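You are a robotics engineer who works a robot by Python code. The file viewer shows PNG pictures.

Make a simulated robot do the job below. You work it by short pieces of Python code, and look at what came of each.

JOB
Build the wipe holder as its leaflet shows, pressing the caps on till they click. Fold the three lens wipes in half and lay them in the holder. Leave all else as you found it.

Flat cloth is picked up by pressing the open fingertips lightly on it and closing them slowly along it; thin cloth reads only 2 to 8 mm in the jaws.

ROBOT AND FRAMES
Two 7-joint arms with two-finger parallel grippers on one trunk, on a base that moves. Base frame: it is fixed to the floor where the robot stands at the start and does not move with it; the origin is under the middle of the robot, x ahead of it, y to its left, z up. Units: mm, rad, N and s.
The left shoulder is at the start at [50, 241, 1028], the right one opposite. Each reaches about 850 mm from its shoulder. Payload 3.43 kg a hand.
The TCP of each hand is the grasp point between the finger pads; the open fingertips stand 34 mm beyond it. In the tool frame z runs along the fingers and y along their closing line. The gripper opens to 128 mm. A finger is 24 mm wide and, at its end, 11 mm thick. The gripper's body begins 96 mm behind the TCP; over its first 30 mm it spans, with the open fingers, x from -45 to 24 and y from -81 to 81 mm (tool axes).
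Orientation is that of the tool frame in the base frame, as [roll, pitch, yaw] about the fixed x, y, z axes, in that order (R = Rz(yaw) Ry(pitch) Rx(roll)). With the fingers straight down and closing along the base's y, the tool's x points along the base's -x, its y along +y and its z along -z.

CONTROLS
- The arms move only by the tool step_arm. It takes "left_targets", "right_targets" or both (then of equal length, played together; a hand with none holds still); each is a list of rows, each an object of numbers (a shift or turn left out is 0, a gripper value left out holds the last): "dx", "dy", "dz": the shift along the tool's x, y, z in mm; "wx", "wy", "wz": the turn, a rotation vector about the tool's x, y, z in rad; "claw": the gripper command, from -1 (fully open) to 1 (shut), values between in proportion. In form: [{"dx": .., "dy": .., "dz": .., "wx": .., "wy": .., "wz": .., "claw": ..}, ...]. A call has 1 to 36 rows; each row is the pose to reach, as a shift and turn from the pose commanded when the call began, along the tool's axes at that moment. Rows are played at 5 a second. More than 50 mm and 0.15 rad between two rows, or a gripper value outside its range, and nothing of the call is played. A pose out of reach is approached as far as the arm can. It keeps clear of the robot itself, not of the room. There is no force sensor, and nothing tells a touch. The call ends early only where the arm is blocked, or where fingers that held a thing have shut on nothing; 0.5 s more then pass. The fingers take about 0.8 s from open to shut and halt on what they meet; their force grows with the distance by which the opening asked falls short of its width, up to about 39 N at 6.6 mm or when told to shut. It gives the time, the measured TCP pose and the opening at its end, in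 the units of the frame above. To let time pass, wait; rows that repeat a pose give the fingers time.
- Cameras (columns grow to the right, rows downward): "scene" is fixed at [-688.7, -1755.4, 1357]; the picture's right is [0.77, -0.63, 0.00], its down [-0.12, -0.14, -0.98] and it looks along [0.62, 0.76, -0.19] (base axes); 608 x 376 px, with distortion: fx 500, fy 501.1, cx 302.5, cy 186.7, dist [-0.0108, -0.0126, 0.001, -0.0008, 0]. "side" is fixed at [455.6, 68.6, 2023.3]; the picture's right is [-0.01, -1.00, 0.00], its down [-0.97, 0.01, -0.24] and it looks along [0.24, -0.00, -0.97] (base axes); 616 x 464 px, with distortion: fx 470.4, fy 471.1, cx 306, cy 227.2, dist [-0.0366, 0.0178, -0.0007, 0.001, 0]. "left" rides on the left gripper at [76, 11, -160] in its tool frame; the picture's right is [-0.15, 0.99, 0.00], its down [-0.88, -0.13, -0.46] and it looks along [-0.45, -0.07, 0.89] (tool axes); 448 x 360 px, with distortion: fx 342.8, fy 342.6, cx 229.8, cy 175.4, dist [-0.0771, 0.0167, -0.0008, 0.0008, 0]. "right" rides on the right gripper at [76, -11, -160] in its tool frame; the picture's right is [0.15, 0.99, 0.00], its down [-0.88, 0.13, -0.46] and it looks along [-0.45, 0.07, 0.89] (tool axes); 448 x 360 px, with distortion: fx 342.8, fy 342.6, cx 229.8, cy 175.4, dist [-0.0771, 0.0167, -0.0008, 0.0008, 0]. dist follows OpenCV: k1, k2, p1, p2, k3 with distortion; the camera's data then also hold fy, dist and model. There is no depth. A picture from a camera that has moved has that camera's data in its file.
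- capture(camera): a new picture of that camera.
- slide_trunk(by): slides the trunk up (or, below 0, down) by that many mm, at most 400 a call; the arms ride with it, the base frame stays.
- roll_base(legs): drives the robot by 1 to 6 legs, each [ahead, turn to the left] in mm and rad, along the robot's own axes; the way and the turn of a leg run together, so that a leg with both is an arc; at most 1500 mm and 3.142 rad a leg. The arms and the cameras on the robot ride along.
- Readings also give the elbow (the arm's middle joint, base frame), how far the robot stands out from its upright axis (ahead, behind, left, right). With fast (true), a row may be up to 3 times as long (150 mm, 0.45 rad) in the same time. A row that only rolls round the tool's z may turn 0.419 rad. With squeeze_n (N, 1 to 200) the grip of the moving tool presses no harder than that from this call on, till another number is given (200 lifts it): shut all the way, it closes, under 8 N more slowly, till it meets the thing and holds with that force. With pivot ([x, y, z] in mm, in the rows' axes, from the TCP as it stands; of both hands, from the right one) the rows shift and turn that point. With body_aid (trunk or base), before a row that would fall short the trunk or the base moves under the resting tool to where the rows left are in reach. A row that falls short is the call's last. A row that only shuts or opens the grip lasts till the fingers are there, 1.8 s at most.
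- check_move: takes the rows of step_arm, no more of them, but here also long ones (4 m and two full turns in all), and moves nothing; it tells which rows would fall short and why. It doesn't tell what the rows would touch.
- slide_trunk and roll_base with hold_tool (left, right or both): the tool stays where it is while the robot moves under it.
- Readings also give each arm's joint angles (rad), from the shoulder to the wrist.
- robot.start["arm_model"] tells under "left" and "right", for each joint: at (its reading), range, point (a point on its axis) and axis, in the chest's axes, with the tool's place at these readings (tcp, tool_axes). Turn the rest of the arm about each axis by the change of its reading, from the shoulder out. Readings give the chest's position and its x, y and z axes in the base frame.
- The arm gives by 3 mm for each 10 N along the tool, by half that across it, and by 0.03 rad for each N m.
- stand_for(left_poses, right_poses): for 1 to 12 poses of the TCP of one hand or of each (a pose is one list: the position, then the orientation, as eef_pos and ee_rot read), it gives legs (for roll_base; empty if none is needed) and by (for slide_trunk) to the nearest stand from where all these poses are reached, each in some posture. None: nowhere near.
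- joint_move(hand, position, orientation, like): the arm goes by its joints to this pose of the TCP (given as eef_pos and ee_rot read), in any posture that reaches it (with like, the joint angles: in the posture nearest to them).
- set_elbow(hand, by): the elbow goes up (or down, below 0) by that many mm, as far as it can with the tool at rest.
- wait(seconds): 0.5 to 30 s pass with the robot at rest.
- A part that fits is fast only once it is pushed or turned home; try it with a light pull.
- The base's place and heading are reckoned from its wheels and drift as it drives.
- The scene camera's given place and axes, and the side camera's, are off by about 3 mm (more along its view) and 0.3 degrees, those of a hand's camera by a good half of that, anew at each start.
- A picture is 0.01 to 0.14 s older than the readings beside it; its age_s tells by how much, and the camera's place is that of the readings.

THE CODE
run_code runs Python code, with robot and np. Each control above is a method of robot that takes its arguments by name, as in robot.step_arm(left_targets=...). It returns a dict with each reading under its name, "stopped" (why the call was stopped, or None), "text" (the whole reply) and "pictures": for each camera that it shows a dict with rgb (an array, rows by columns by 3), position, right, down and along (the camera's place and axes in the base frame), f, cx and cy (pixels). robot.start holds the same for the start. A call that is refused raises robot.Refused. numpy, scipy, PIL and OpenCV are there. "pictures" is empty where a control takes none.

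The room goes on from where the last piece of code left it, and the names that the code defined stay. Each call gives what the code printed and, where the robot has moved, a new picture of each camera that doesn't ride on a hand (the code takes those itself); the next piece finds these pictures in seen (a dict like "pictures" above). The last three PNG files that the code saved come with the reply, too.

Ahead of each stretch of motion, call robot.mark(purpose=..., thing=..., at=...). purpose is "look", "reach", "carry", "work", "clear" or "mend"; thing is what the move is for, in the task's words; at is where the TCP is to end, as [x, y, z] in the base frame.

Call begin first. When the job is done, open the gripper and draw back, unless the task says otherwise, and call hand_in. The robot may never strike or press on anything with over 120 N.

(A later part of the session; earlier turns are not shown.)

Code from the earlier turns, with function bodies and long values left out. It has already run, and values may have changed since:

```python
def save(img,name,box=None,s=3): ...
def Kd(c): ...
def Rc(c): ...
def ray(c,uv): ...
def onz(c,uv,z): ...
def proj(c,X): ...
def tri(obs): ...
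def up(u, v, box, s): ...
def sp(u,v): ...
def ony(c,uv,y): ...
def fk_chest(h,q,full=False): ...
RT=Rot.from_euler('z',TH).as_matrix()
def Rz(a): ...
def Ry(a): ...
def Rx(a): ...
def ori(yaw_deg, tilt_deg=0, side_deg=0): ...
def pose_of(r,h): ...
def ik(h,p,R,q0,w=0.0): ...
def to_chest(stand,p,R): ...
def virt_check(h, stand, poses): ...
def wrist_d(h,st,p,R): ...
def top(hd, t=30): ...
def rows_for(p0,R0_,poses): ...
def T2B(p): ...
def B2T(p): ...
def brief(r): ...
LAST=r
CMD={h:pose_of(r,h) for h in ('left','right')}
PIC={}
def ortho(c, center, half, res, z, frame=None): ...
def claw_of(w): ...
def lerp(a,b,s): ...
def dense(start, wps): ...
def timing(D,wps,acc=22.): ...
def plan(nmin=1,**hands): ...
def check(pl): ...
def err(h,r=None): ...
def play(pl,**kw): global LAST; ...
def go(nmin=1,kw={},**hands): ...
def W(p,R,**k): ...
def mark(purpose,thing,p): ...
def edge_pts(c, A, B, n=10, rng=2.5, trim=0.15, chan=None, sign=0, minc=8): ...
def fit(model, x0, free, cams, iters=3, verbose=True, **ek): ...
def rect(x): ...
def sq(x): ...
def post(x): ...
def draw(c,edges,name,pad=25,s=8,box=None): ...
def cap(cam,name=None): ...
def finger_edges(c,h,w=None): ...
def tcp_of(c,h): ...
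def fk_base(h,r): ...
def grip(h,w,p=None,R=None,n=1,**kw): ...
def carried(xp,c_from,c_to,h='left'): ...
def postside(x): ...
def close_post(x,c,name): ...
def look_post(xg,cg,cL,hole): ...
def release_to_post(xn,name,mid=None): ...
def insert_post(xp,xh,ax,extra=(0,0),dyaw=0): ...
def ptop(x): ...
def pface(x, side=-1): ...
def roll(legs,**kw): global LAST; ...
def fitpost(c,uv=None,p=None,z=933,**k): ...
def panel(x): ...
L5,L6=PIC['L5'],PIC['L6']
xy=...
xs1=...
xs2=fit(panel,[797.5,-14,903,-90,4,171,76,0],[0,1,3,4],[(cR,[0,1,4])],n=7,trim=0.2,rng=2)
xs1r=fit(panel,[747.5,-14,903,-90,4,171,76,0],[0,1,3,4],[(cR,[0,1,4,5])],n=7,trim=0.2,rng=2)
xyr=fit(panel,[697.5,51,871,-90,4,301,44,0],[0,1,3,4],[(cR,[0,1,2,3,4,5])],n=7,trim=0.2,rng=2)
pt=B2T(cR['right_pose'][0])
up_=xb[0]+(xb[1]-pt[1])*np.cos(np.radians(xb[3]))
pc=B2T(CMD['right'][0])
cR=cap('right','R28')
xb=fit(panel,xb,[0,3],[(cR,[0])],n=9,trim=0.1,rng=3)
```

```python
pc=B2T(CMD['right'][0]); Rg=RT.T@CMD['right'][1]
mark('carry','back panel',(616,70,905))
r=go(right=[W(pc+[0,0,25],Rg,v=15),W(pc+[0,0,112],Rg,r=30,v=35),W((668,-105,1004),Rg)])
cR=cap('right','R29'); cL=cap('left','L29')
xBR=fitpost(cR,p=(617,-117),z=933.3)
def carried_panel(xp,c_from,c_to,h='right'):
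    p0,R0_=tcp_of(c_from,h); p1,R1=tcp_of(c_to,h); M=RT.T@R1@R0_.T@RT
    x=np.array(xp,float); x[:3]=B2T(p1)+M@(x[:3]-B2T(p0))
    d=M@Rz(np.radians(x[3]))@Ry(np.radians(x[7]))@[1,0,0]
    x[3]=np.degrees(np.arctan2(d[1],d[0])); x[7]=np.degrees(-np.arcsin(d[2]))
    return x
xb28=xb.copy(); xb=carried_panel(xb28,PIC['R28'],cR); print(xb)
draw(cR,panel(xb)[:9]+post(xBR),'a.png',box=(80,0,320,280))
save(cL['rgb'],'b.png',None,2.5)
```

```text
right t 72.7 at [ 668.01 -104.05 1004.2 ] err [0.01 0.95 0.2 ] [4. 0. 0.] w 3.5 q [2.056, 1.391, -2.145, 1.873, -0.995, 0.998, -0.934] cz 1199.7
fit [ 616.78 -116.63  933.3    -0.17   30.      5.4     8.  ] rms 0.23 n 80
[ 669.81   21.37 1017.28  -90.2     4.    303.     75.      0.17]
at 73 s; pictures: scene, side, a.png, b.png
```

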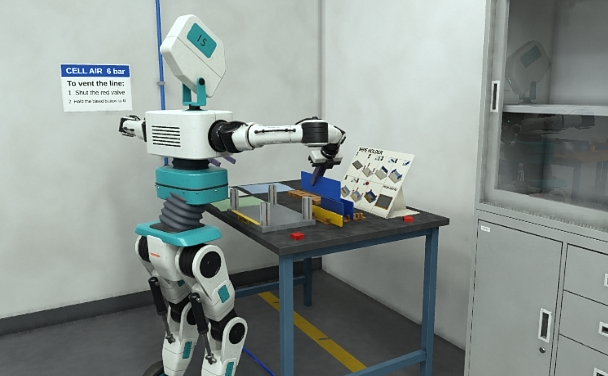

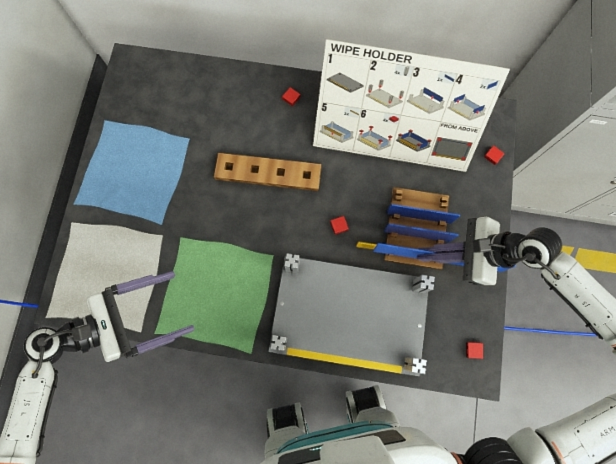

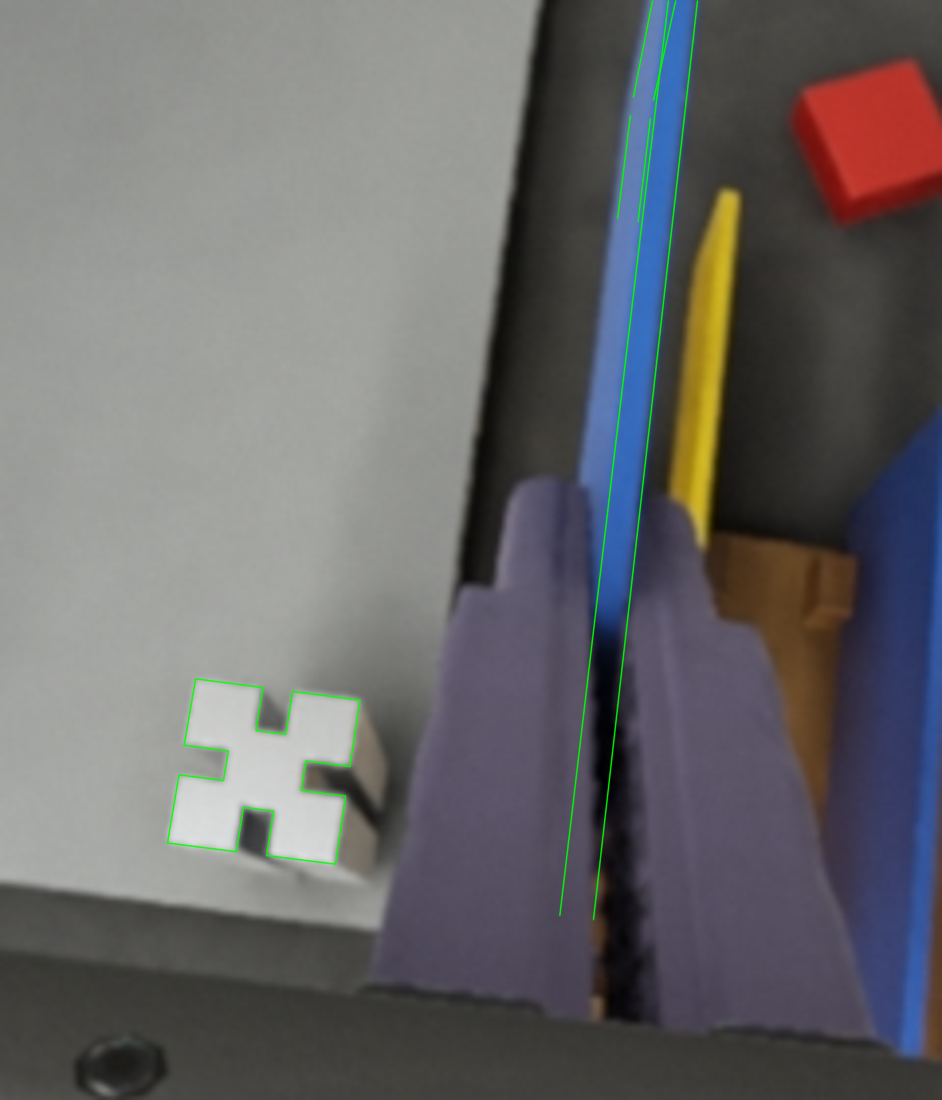

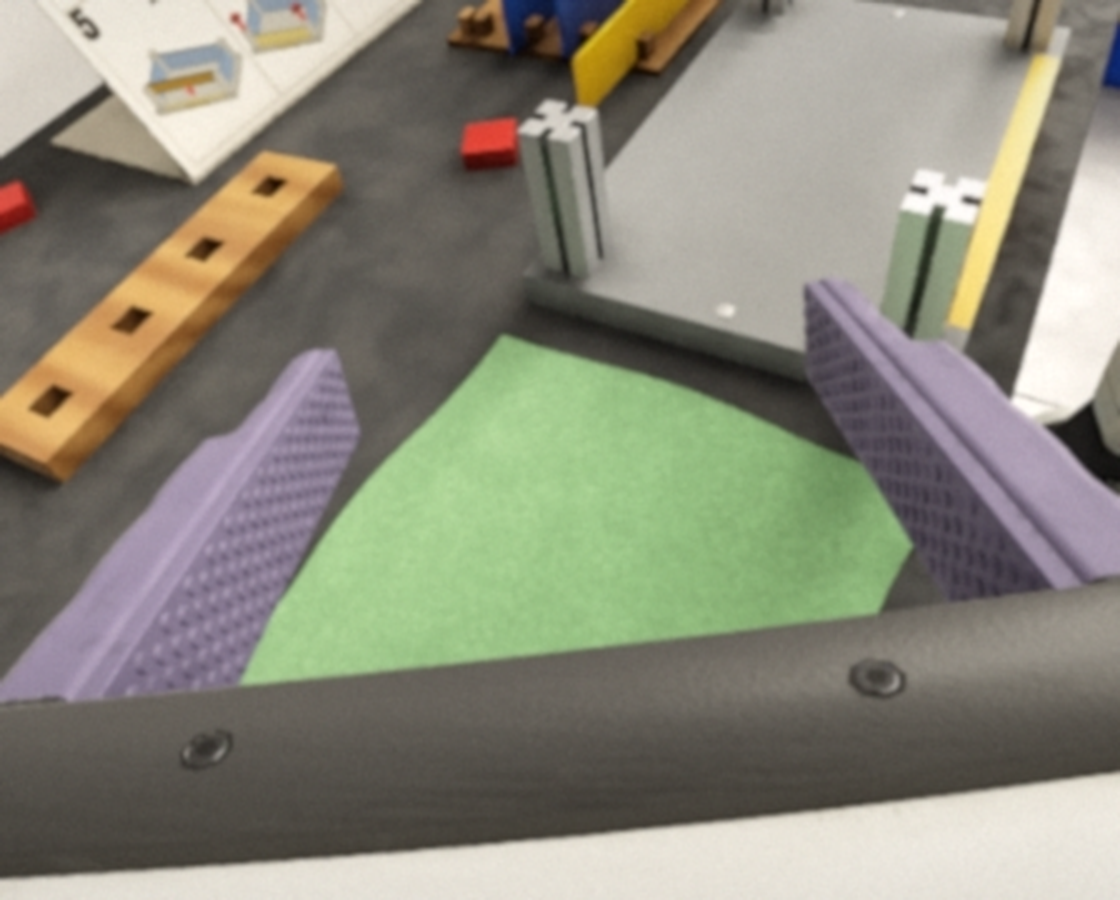

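```python
r=go(right=[W((616.1,68.6,1000.5),Rg)])
cR=cap('right','R30'); cL=cap('left','L30')
xb=carried_panel(xb28,PIC['R28'],cR); print(xb)
draw(cR,panel(xb)[:9]+post([617.9,203.4,933.3,0,30,5.4,8]),'a.png',box=(190,0,300,90),s=12)
save(cR['rgb'],'b.png',None,2.5)
save(cL['rgb'],'c.png',(180,0,330,120),8)
```

```text
right t 74.3 at [ 616.27   68.74 1000.5 ] err [0.17 0.14 0.  ] [4. 1. 1.] w 3.5 q [2.032, 0.92, -2.182, 2.018, -1.18, 0.604, -0.365] cz 1200.0
[ 618.12  194.34 1013.48  -90.19    4.    303.     75.      0.14]
at 74 s; pictures: scene, side, a.png, b.png, c.png
```

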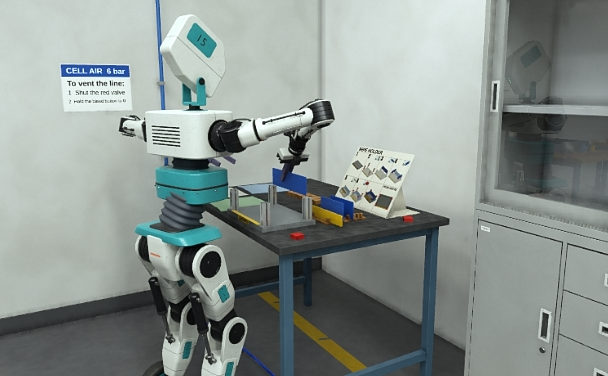

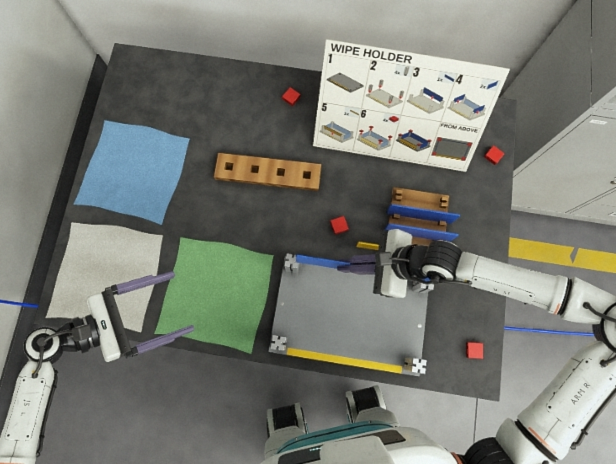

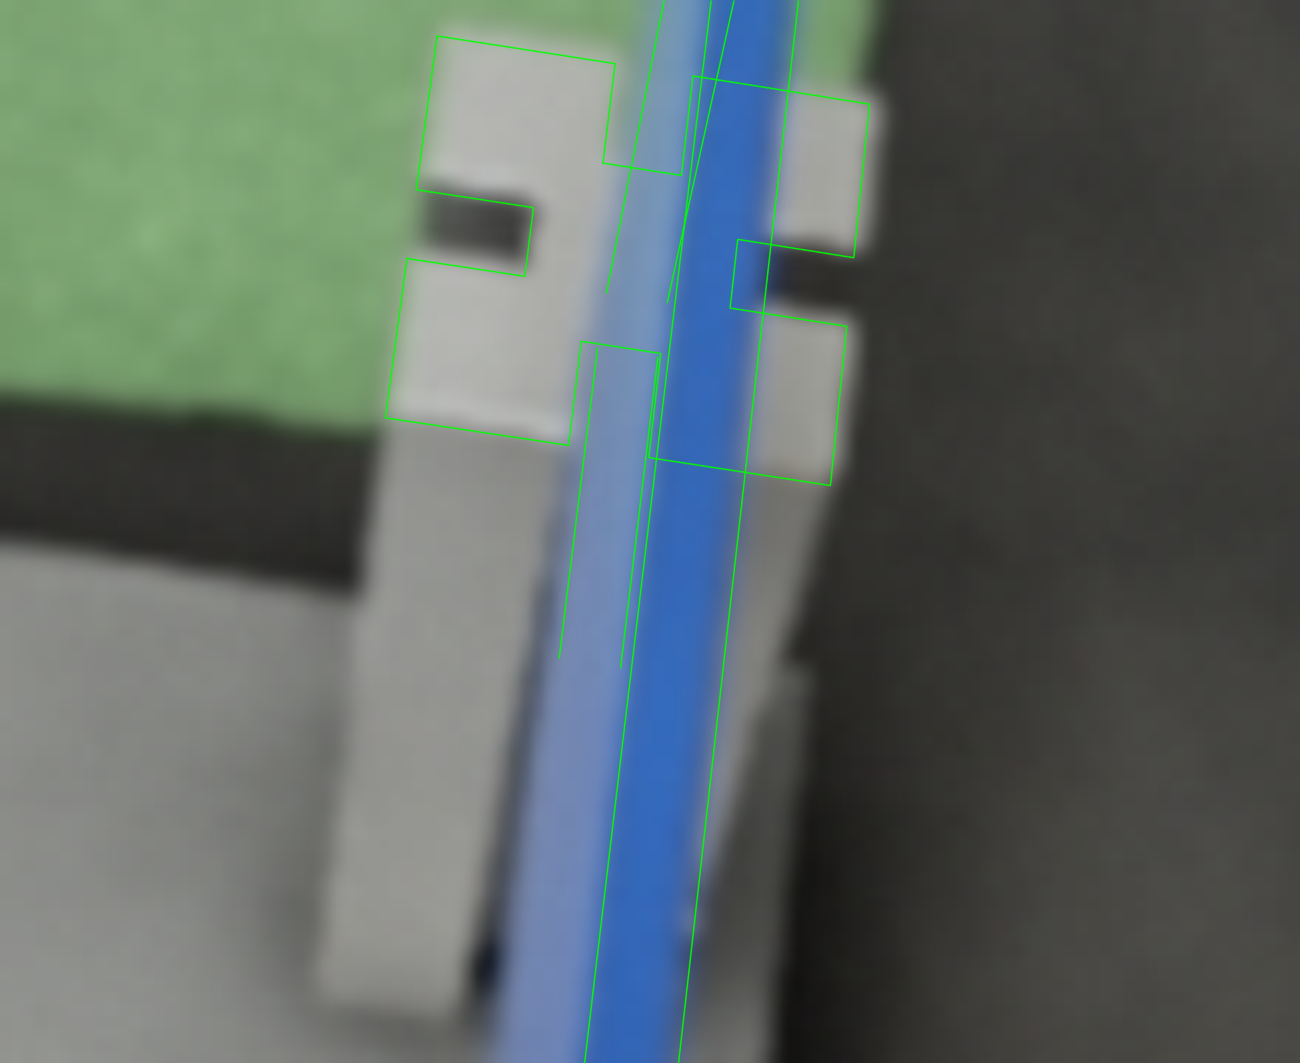

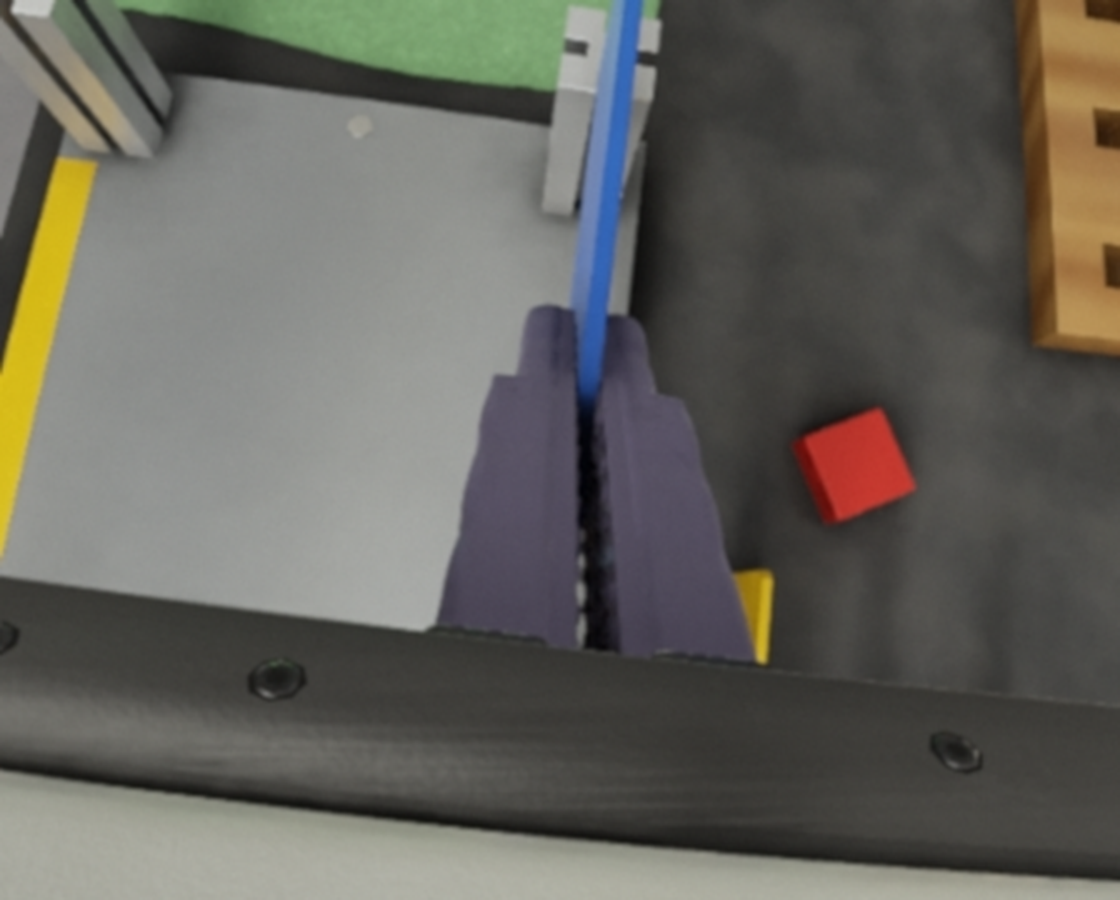

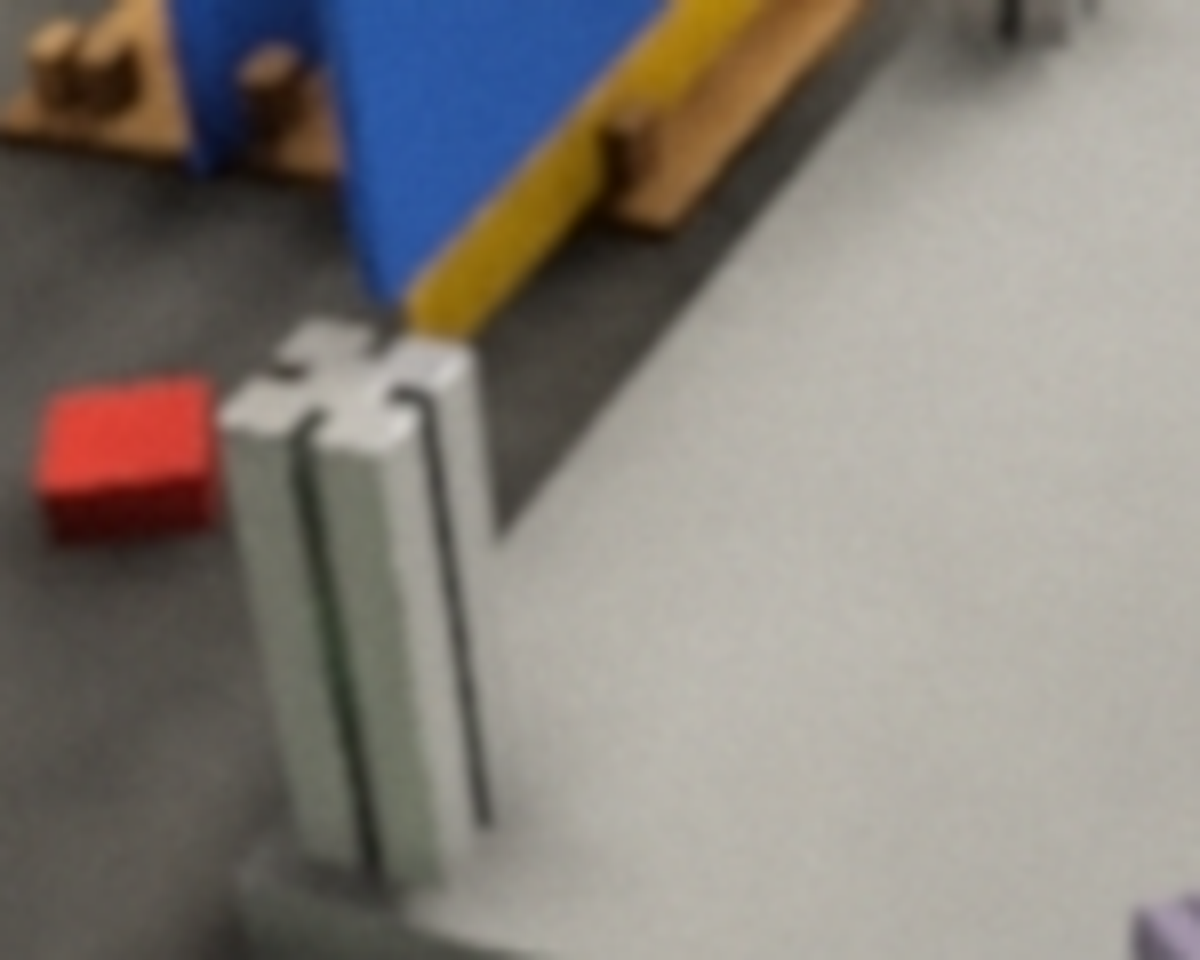

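```python
xBL=fit(post,[618.1,203.9,933.3,0,30,5.4,8],[0,1,3],[(cR,[0,1,2,4,5,7,14,15,16])],n=5,trim=0.25,rng=2)
def panel2(x):
    E=panel(x); u,v,z,a,t,Ln,H,dip=x[:8]; Q=Rz(np.radians(a))@Ry(np.radians(dip)); f=lambda s,y,d:np.array([u,v,z])+Q@[s,y,-d]
    return E+[(f(25,t/2,H),f(95,t/2,H)),(f(25,-t/2,H),f(95,-t/2,H)),(f(45,t/2,0),f(110,t/2,0)),(f(45,-t/2,0),f(110,-t/2,0))] #16,17 bottom; 18,19 top
print('bottom edge'); xa=fit(panel2,xb,[0,3],[(cR,[17])],n=12,trim=0.03,rng=2)
print('top edge'); xa2=fit(panel2,xb,[0,3],[(cR,[18])],n=12,trim=0.03,rng=2)
for n in ('R28','R29'):
    xx=carried_panel(xb28,PIC['R28'],PIC[n]); print(n,xx[[0,3]])
    fit(panel2,xx,[0,3],[(PIC[n],[17])],n=12,trim=0.03,rng=2); fit(panel2,xx,[0,3],[(PIC[n],[18])],n=12,trim=0.03,rng=2)
print('left camera')
xBLl=fit(post,[614.2,208.1,932.3,0,30,5.4,8],[0,1,3],[(cL,range(8))],n=4,trim=0.25,rng=2)
g=xb.copy(); g[:3]+=xBLl[:3]-xBL[:3]
def panel3(x):
    u,v,z,a,t,Ln,H,dip=x[:8]; Q=Rz(np.radians(a))@Ry(np.radians(dip)); f=lambda s,y,d:np.array([u,v,z])+Q@[s,y,-d]
    return [(f(0,t/2,H-35),f(0,t/2,H-3)),(f(4,-t/2,H),f(50,-t/2,H)),(f(50,-t/2,H),f(100,-t/2,H))]
xl=fit(panel3,g,[1,2],[(cL,None)],n=8,trim=0.1,rng=2.5); print(g[:3],xl[:3])
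draw(cL,panel3(xl)+post(xBLl),'a.png',pad=12,s=12)
```

```text
fit [618.27 204.04 933.3   -0.48  30.     5.4    8.  ] rms 0.32 n 45
bottom edge
fit [ 617.33  194.34 1013.48  -90.29    4.    303.     75.      0.14] rms 0.12 n 9
top edge
fit [ 618.01  194.34 1013.48  -90.28    4.    303.     75.      0.14] rms 0.23 n 11
R28 [850.4  -90.35]
fit [849.18  51.9  903.   -89.69   4.   303.    75.    -0.  ] rms 0.52 n 10
fit [850.54  51.9  903.   -90.48   4.   303.    75.    -0.  ] rms 0.09 n 12
R29 [669.81 -90.2 ]
fit [ 669.1    21.37 1017.28  -90.55    4.    303.     75.      0.17] rms 0.41 n 10
fit [ 669.73   21.37 1017.28  -90.25    4.    303.     75.      0.17] rms 0.08 n 12
left camera
fit [613.82 208.37 932.3   -0.97  30.     5.4    8.  ] rms 0.57 n 32
fit [ 613.67  196.8  1013.55  -90.19    4.    303.     75.      0.14] rms 0.45 n 24
[ 613.67  198.67 1012.48] [ 613.67  196.8  1013.55]
at 74 s; pictures: a.png
```

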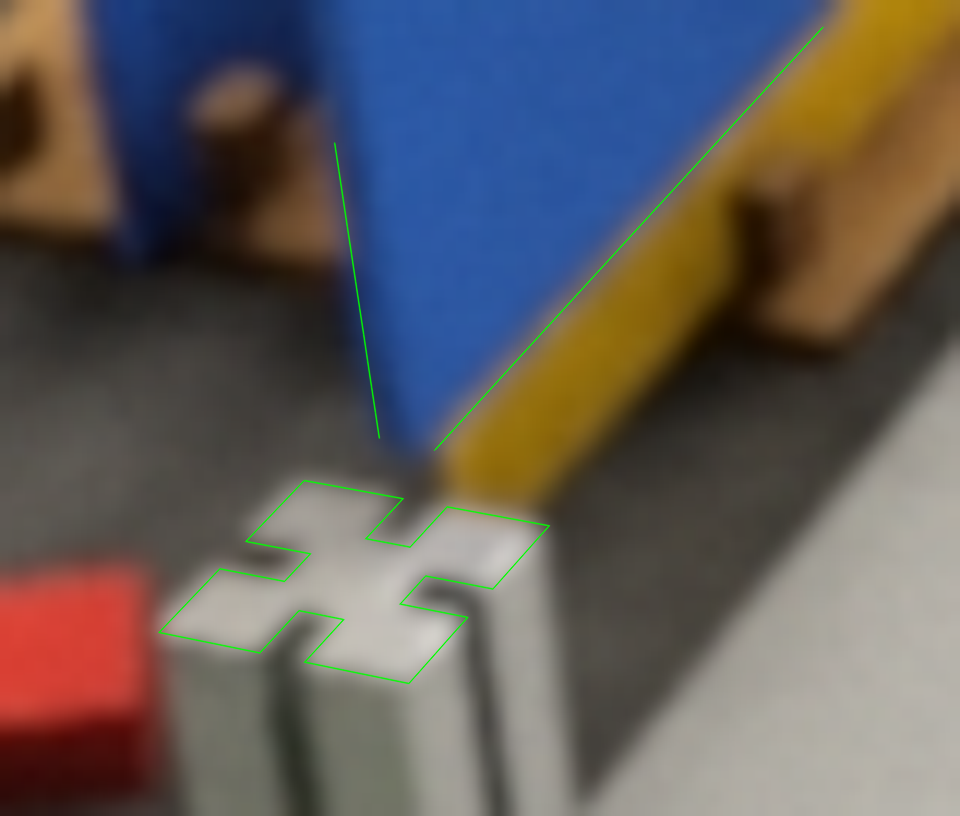

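```python
mark('work','back panel',(616.8,69.7,905))
r=go(right=[W((616.8,69.7,999),Rg,v=4),W((616.8,69.7,990),Rg,v=4)])
cR=cap('right','R31'); cL=cap('left','L31')
xb=carried_panel(xb28,PIC['R28'],cR); print(xb)
fit(post,xBL,[0,1,3],[(cR,[0,1,2,4,5,7,14,15,16])],n=5,trim=0.25,rng=2)
g=xb.copy(); g[:3]+=xBLl[:3]-xBL[:3]+[0,-1.87,1.07]
xl2=fit(panel3,g,[2],[(cL,[1,2])],n=8,trim=0.1,rng=2.5); print(g[:3])
draw(cL,panel3(g)+post(xBLl),'a.png',pad=12,s=12)
draw(cR,panel(xb)[:9]+post(xBL),'b.png',box=(190,0,300,90),s=12)
```

```text
right t 75.3 at [616.61  70.32 989.7 ] err [-0.19  0.62 -0.3 ] [4. 1. 3.] w 3.5 q [2.007, 0.909, -2.19, 2.011, -1.201, 0.578, -0.363] cz 1200.0
[ 618.29  195.93 1002.62  -90.14    4.    303.     75.      0.15]
fit [618.12 203.92 933.3   -0.82  30.     5.4    8.  ] rms 0.29 n 37
fit [ 613.85  198.4  1002.51  -90.14    4.    303.     75.      0.15] rms 0.43 n 15
[ 613.85  198.4  1002.69]
at 75 s; pictures: scene, side, a.png, b.png
```

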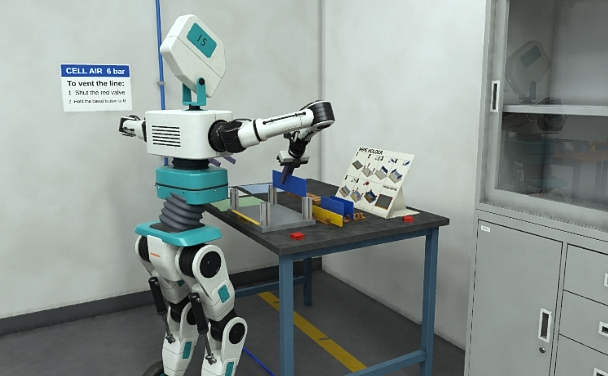

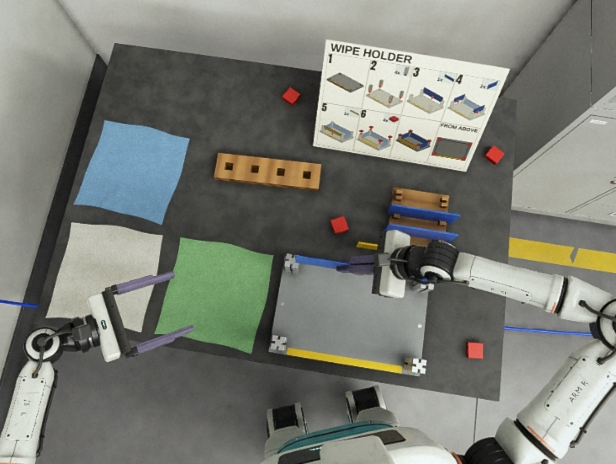

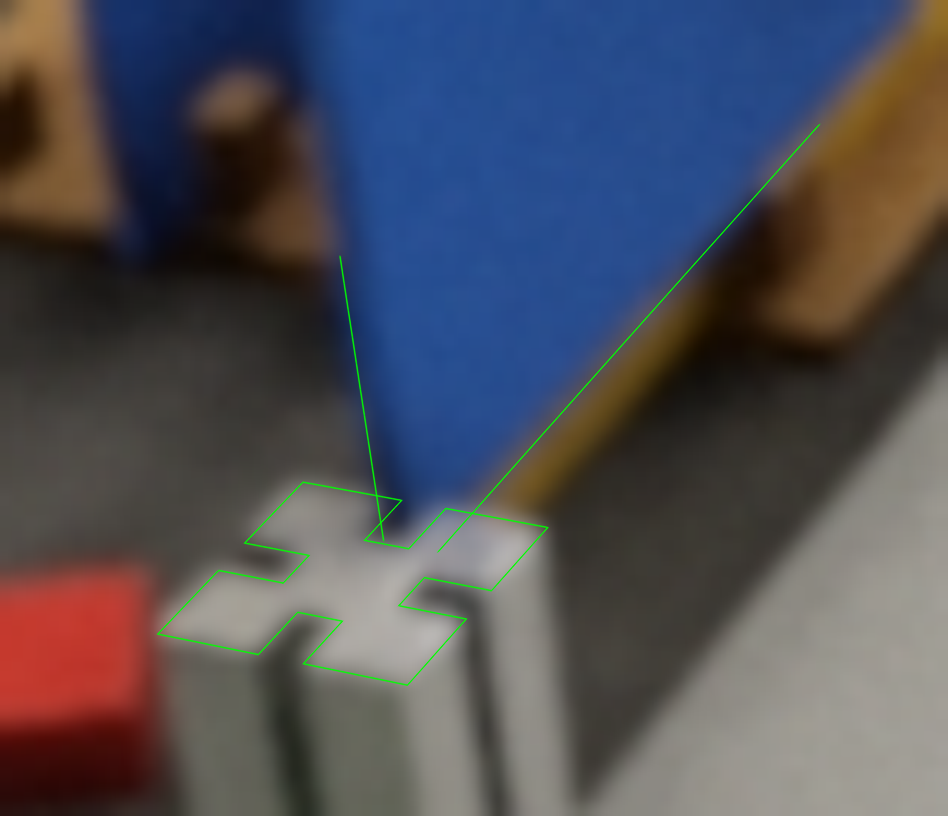

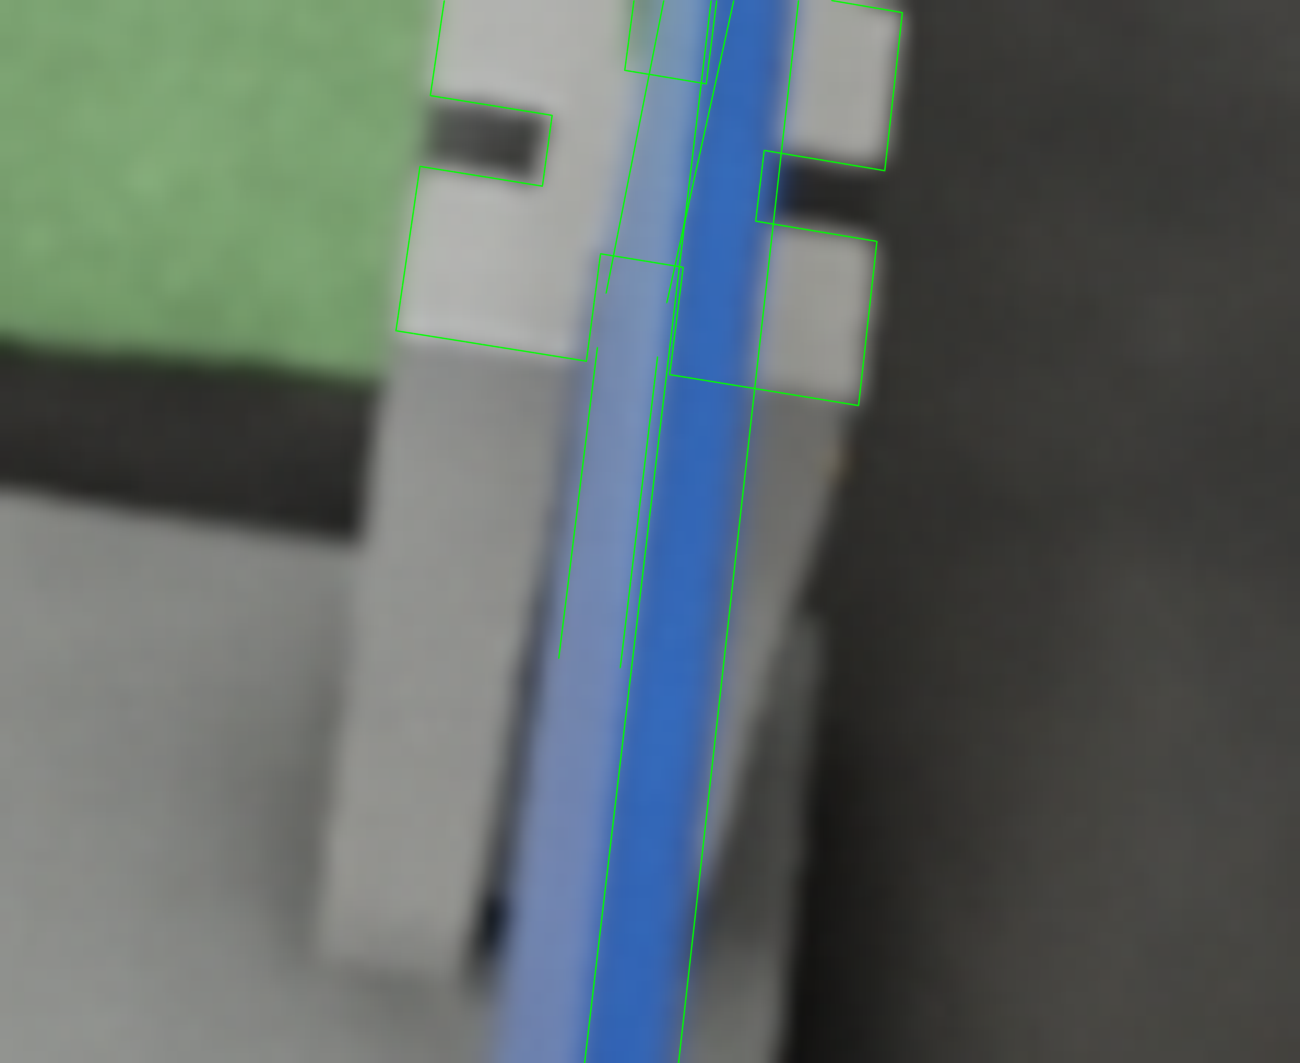

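```python
r=go(right=[W((616.8,69.5,955),Rg,v=12)])
cL=cap('left','L32'); cR=cap('right','R32')
xb=carried_panel(xb28,PIC['R28'],cR); g=xb.copy(); g[:3]+=xBLl[:3]-xBL[:3]+[0,-1.87,1.07]
xl2=fit(panel3,g,[2],[(cL,[1,2])],n=8,trim=0.1,rng=2.5); print(g[:3])
if abs(xl2[2]-g[2])<1.5 and err('right')[0][2]<1.5:
    r=go(right=[W((616.8,69.5,912),Rg,v=14),W((616.8,69.5,902),Rg,v=5)])
cL=cap('left','L33'); cR=cap('right','R33')
save(cL['rgb'],'a.png',(150,0,448,200),4); save(cR['rgb'],'b.png',None,2.5)
```

```text
right t 76.5 at [616.54  70.1  955.  ] err [-0.26  0.6   0.  ] [5. 1. 1.] w 3.5 q [1.892, 0.909, -2.171, 1.997, -1.3, 0.531, -0.34] cz 1200.3
fit [613.98 197.9  968.37 -90.19   4.   303.    75.     0.24] rms 0.62 n 15
[613.98 197.9  968.23]
right t 78.0 at [617.04  70.19 904.4 ] err [0.24 0.69 2.4 ] [ 4. -3.  1.] w 3.5 q [1.745, 0.885, -2.162, 1.946, -1.414, 0.456, -0.326] cz 1199.8
at 78 s; pictures: scene, side, a.png, b.png
```

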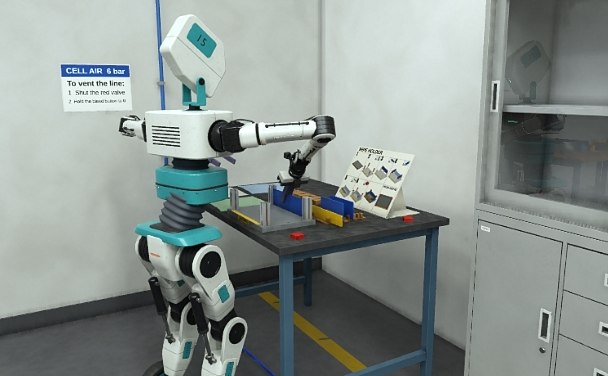

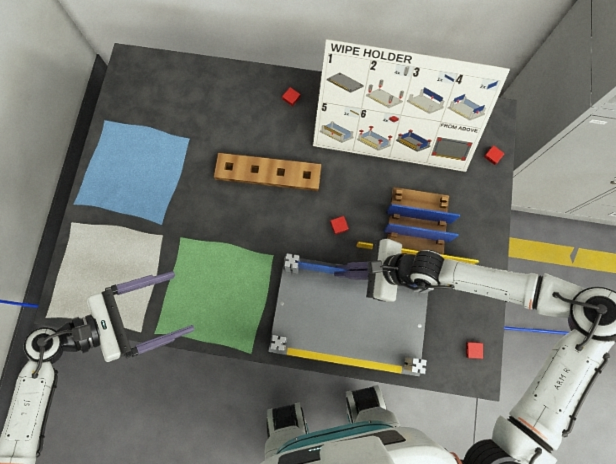

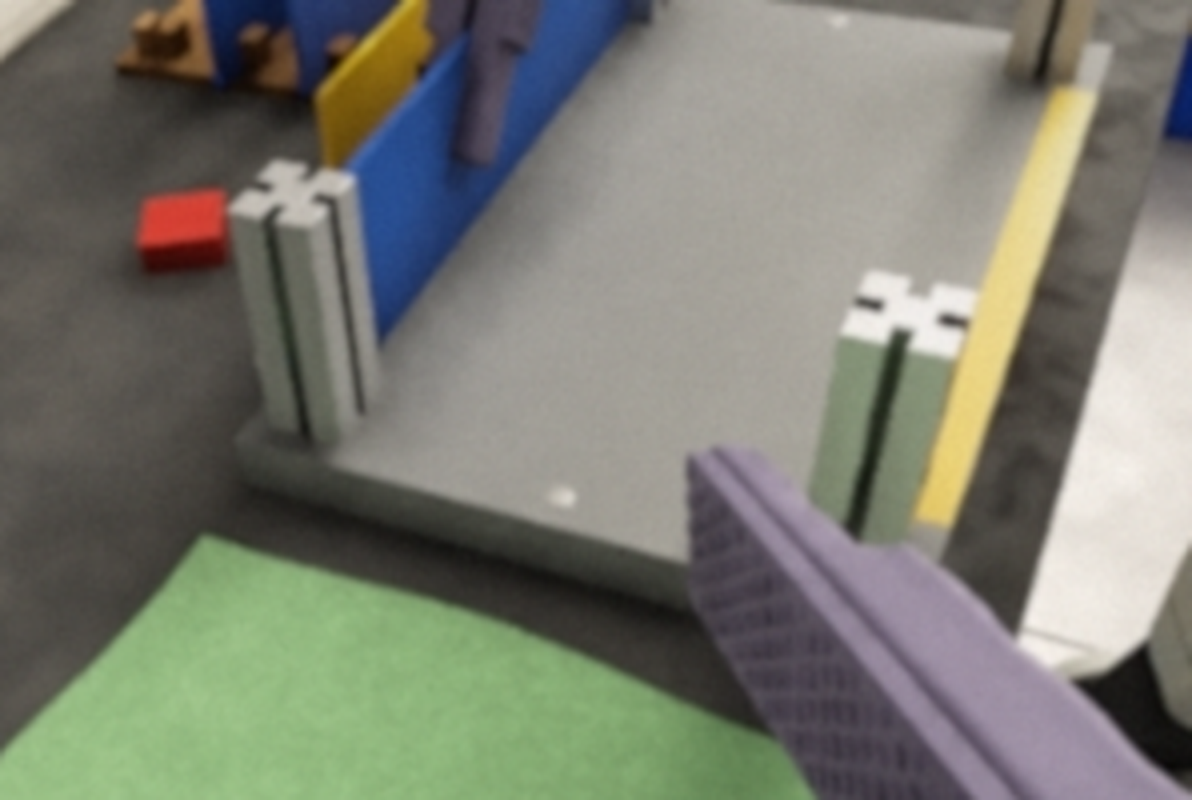

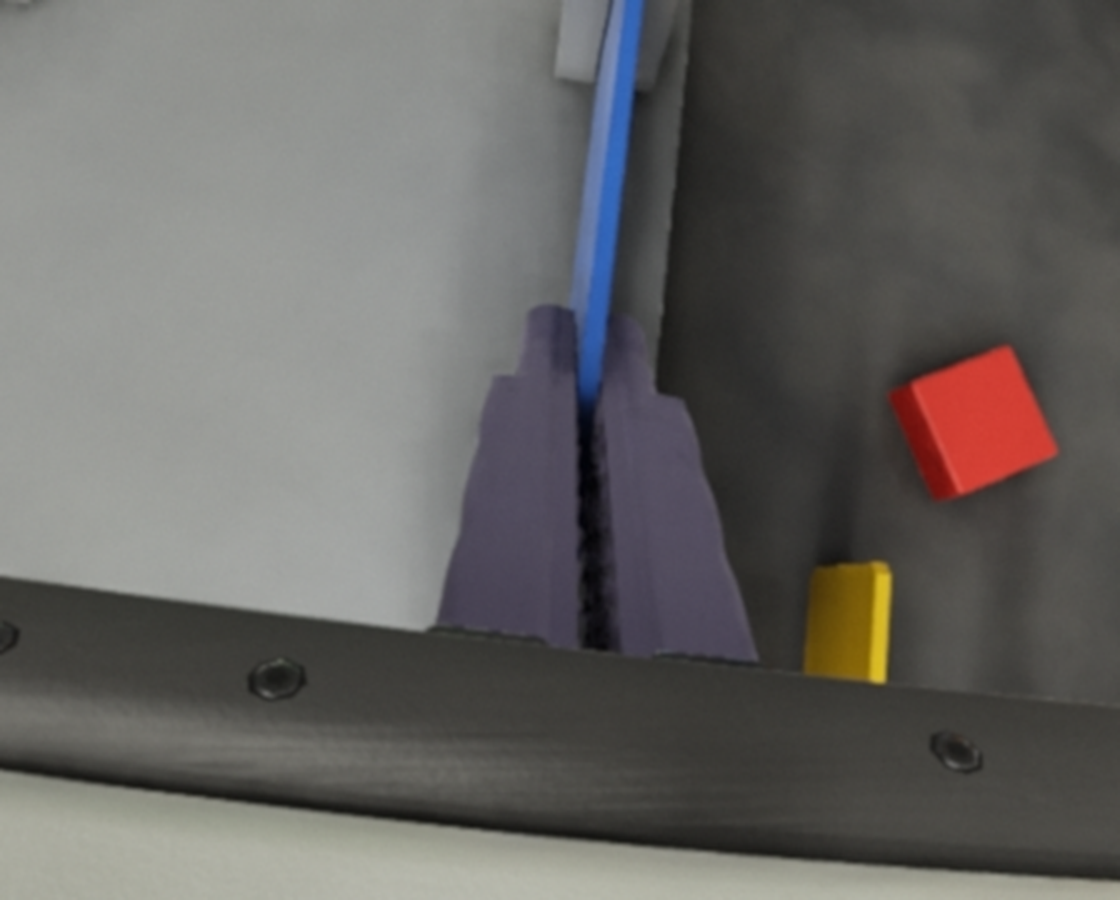

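```python
print(virt_check('right',(*B2T(LAST['chest position'])[:2],20.85,1200),[((797,-100,890),top(90,30)),((797,-100,1000),top(90,30)),((700,60,1004),top(150,30)),((650,150,1004),top(180,30)),((522,205,1000),top(180,30)),((522,205,903),top(180,30))]))
def release_to_panel(uv,Rn,z=890,thing='side panel',zt=972,w=22,via=[]):
    pc=B2T(CMD['right'][0]); Rg=RT.T@CMD['right'][1]
    mark('clear',thing,(*pc[:2],zt))
    grip('right',w,p=pc+[0,0,1.5])
    mark('reach',thing,(*uv,z))
    go(right=[W((*pc[:2],pc[2]+30),Rg,v=25),W((*pc[:2],zt+12),Rg,r=25)]+via+[W((*uv,zt),Rn,r=30),W((*uv,z),Rn,v=25)])
release_to_panel((797.4,-100.5),top(89.7,30))
cR=cap('right','R34')
xs2=fit(panel,[797.94,-14.2,903.3,-90.3,4,173,75,0],[0,3],[(cR,[0,2])],n=9,trim=0.1,rng=3)
draw(cR,panel(xs2)[:9],'a.png',box=(130,0,330,280))
cL=cap('left','L34'); save(cL['rgb'],'b.png',(150,0,448,200),4)
```

```text
every row is in reach
right t 78.8 at [616.59  69.2  903.2 ] err [-0.21 -0.3  -0.3 ] [ 2. -3.  2.] w 21.5 q [1.747, 0.887, -2.166, 1.95, -1.419, 0.454, -0.325] cz 1199.6
right t 81.8 at [ 797.48 -100.21  889.7 ] err [ 0.08  0.29 -0.3 ] [ 5.  1. -3.] w 21.5 q [1.564, 0.948, -1.946, 1.166, -0.883, 0.991, -1.253] cz 1202.2
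fit [799.2  -14.2  903.3  -90.21   4.   173.    75.     0.  ] rms 0.11 n 15
at 82 s; pictures: scene, side, a.png, b.png
```

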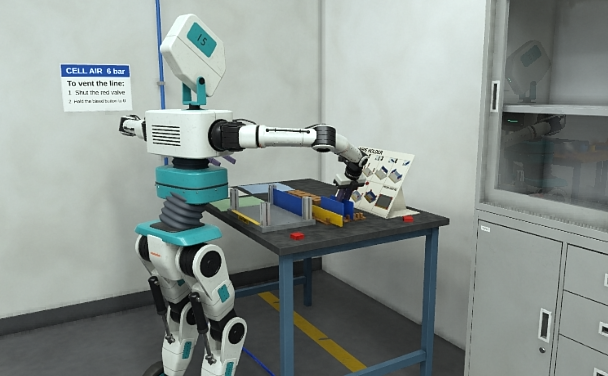

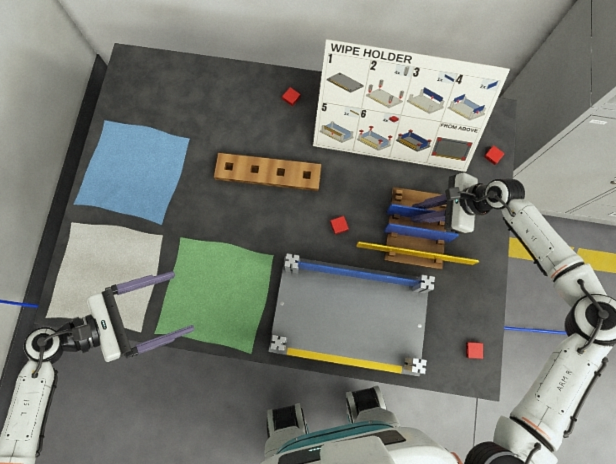

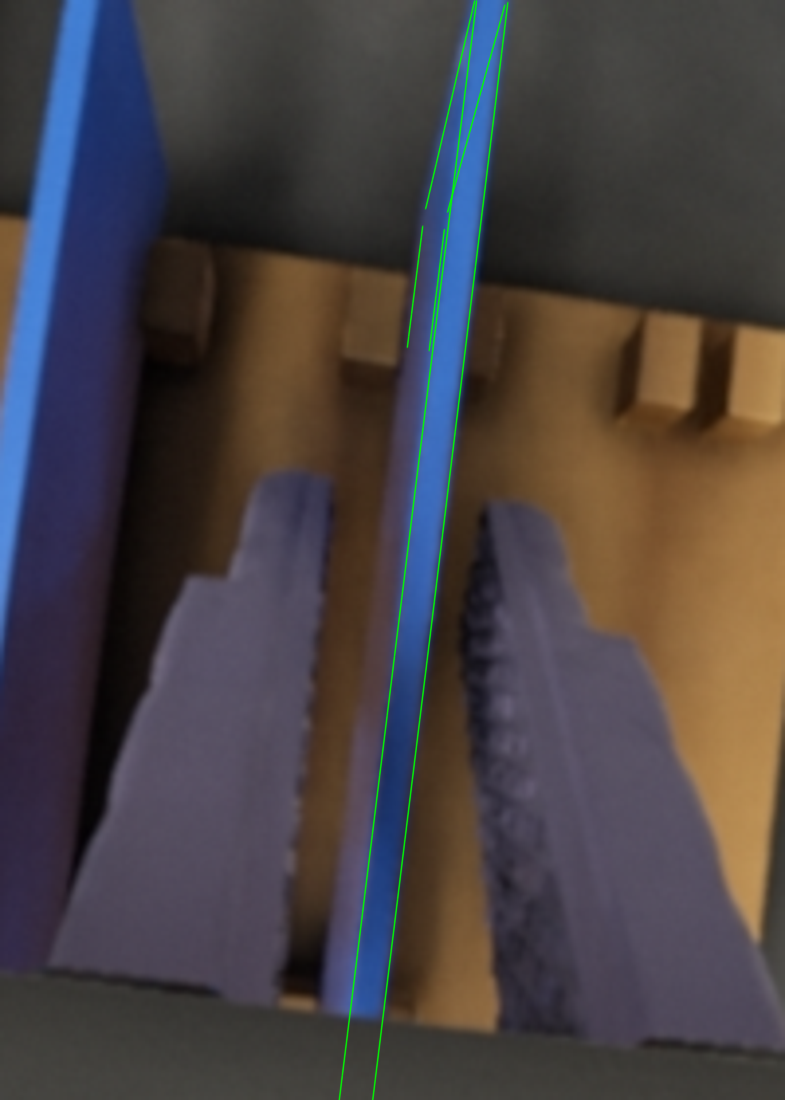

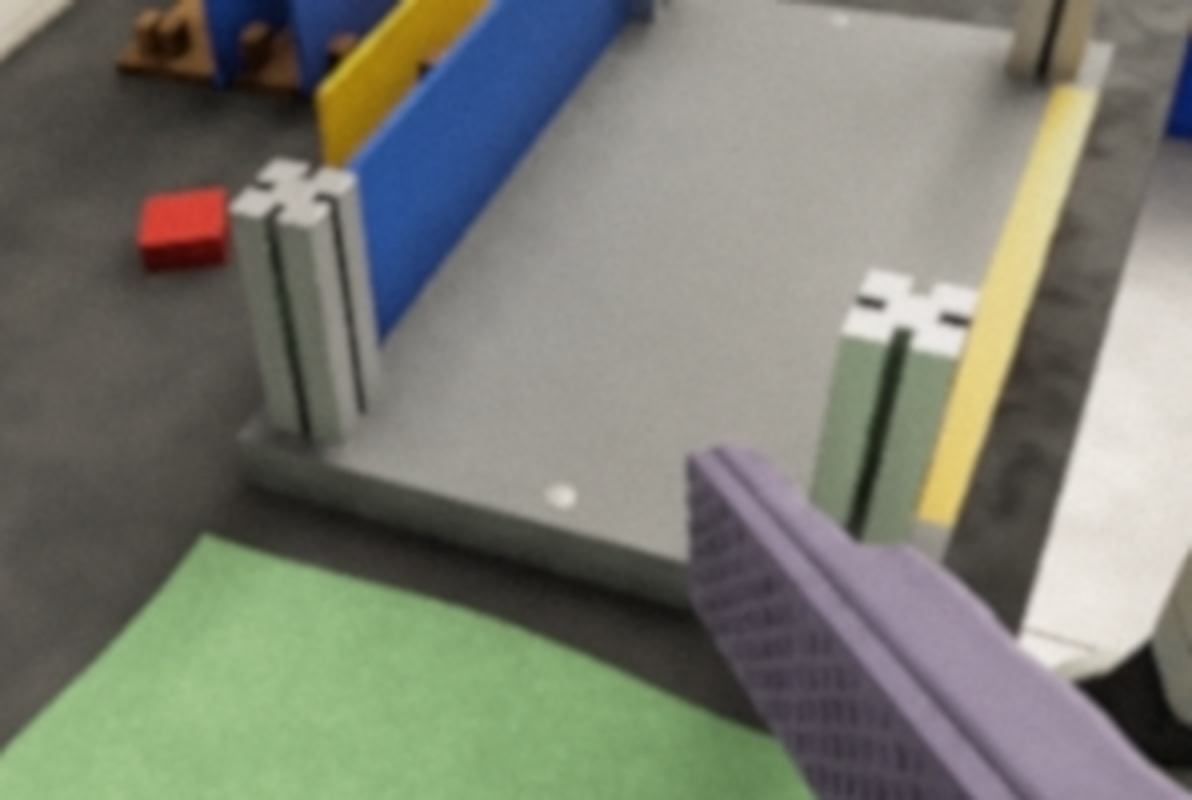

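```python
r=grip('right',0,n=4)
cR=cap('right','R35')
xs2g=fit(panel2,[799.2,-14.2,903.4,-90.3,4,173,75,0],[0,3],[(cR,[0])],n=12,trim=0.03,rng=3)
pc=B2T(CMD['right'][0]); Rg=RT.T@CMD['right'][1]
mark('carry','side panel',(522,205,905))
r=go(right=[W(pc+[0,0,25],Rg,v=15),W(pc+[0,0,114],Rg,r=25,v=35),W((622,143,1004),top(179.75,30))])
cR=cap('right','R36'); cL=cap('left','L36')
xBL=fitpost(cR,p=(618,204),z=933.3)
xs=carried_panel(xs2g,PIC['R35'],cR); print(xs)
draw(cR,panel(xs)[:9]+post(xBL),'a.png',box=(130,0,380,280))
save(cL['rgb'],'b.png',(150,0,448,200),4)
```

```text
right t 83.2 at [ 797.48 -100.21  889.7 ] err [ 0.08  0.29 -0.3 ] [ 5.  1. -3.] w 3.3 q [1.564, 0.949, -1.946, 1.168, -0.883, 0.99, -1.253] cz 1202.2
fit [799.36 -14.2  903.4  -90.51   4.   173.    75.     0.  ] rms 0.11 n 12
right t 87.2 at [ 621.38  143.44 1003.9 ] err [-0.62  0.44 -0.1 ] [-0. -2. -0.] w 3.3 q [1.676, 0.136, -1.789, 0.843, -0.899, 1.745, -2.061] cz 1200.0
fit [617.51 203.79 933.3   -0.58  30.     5.4    8.  ] rms 0.36 n 80
[ 535.26  144.82 1017.18   -0.43    4.    173.     75.     -0.31]
at 87 s; pictures: scene, side, a.png, b.png
```

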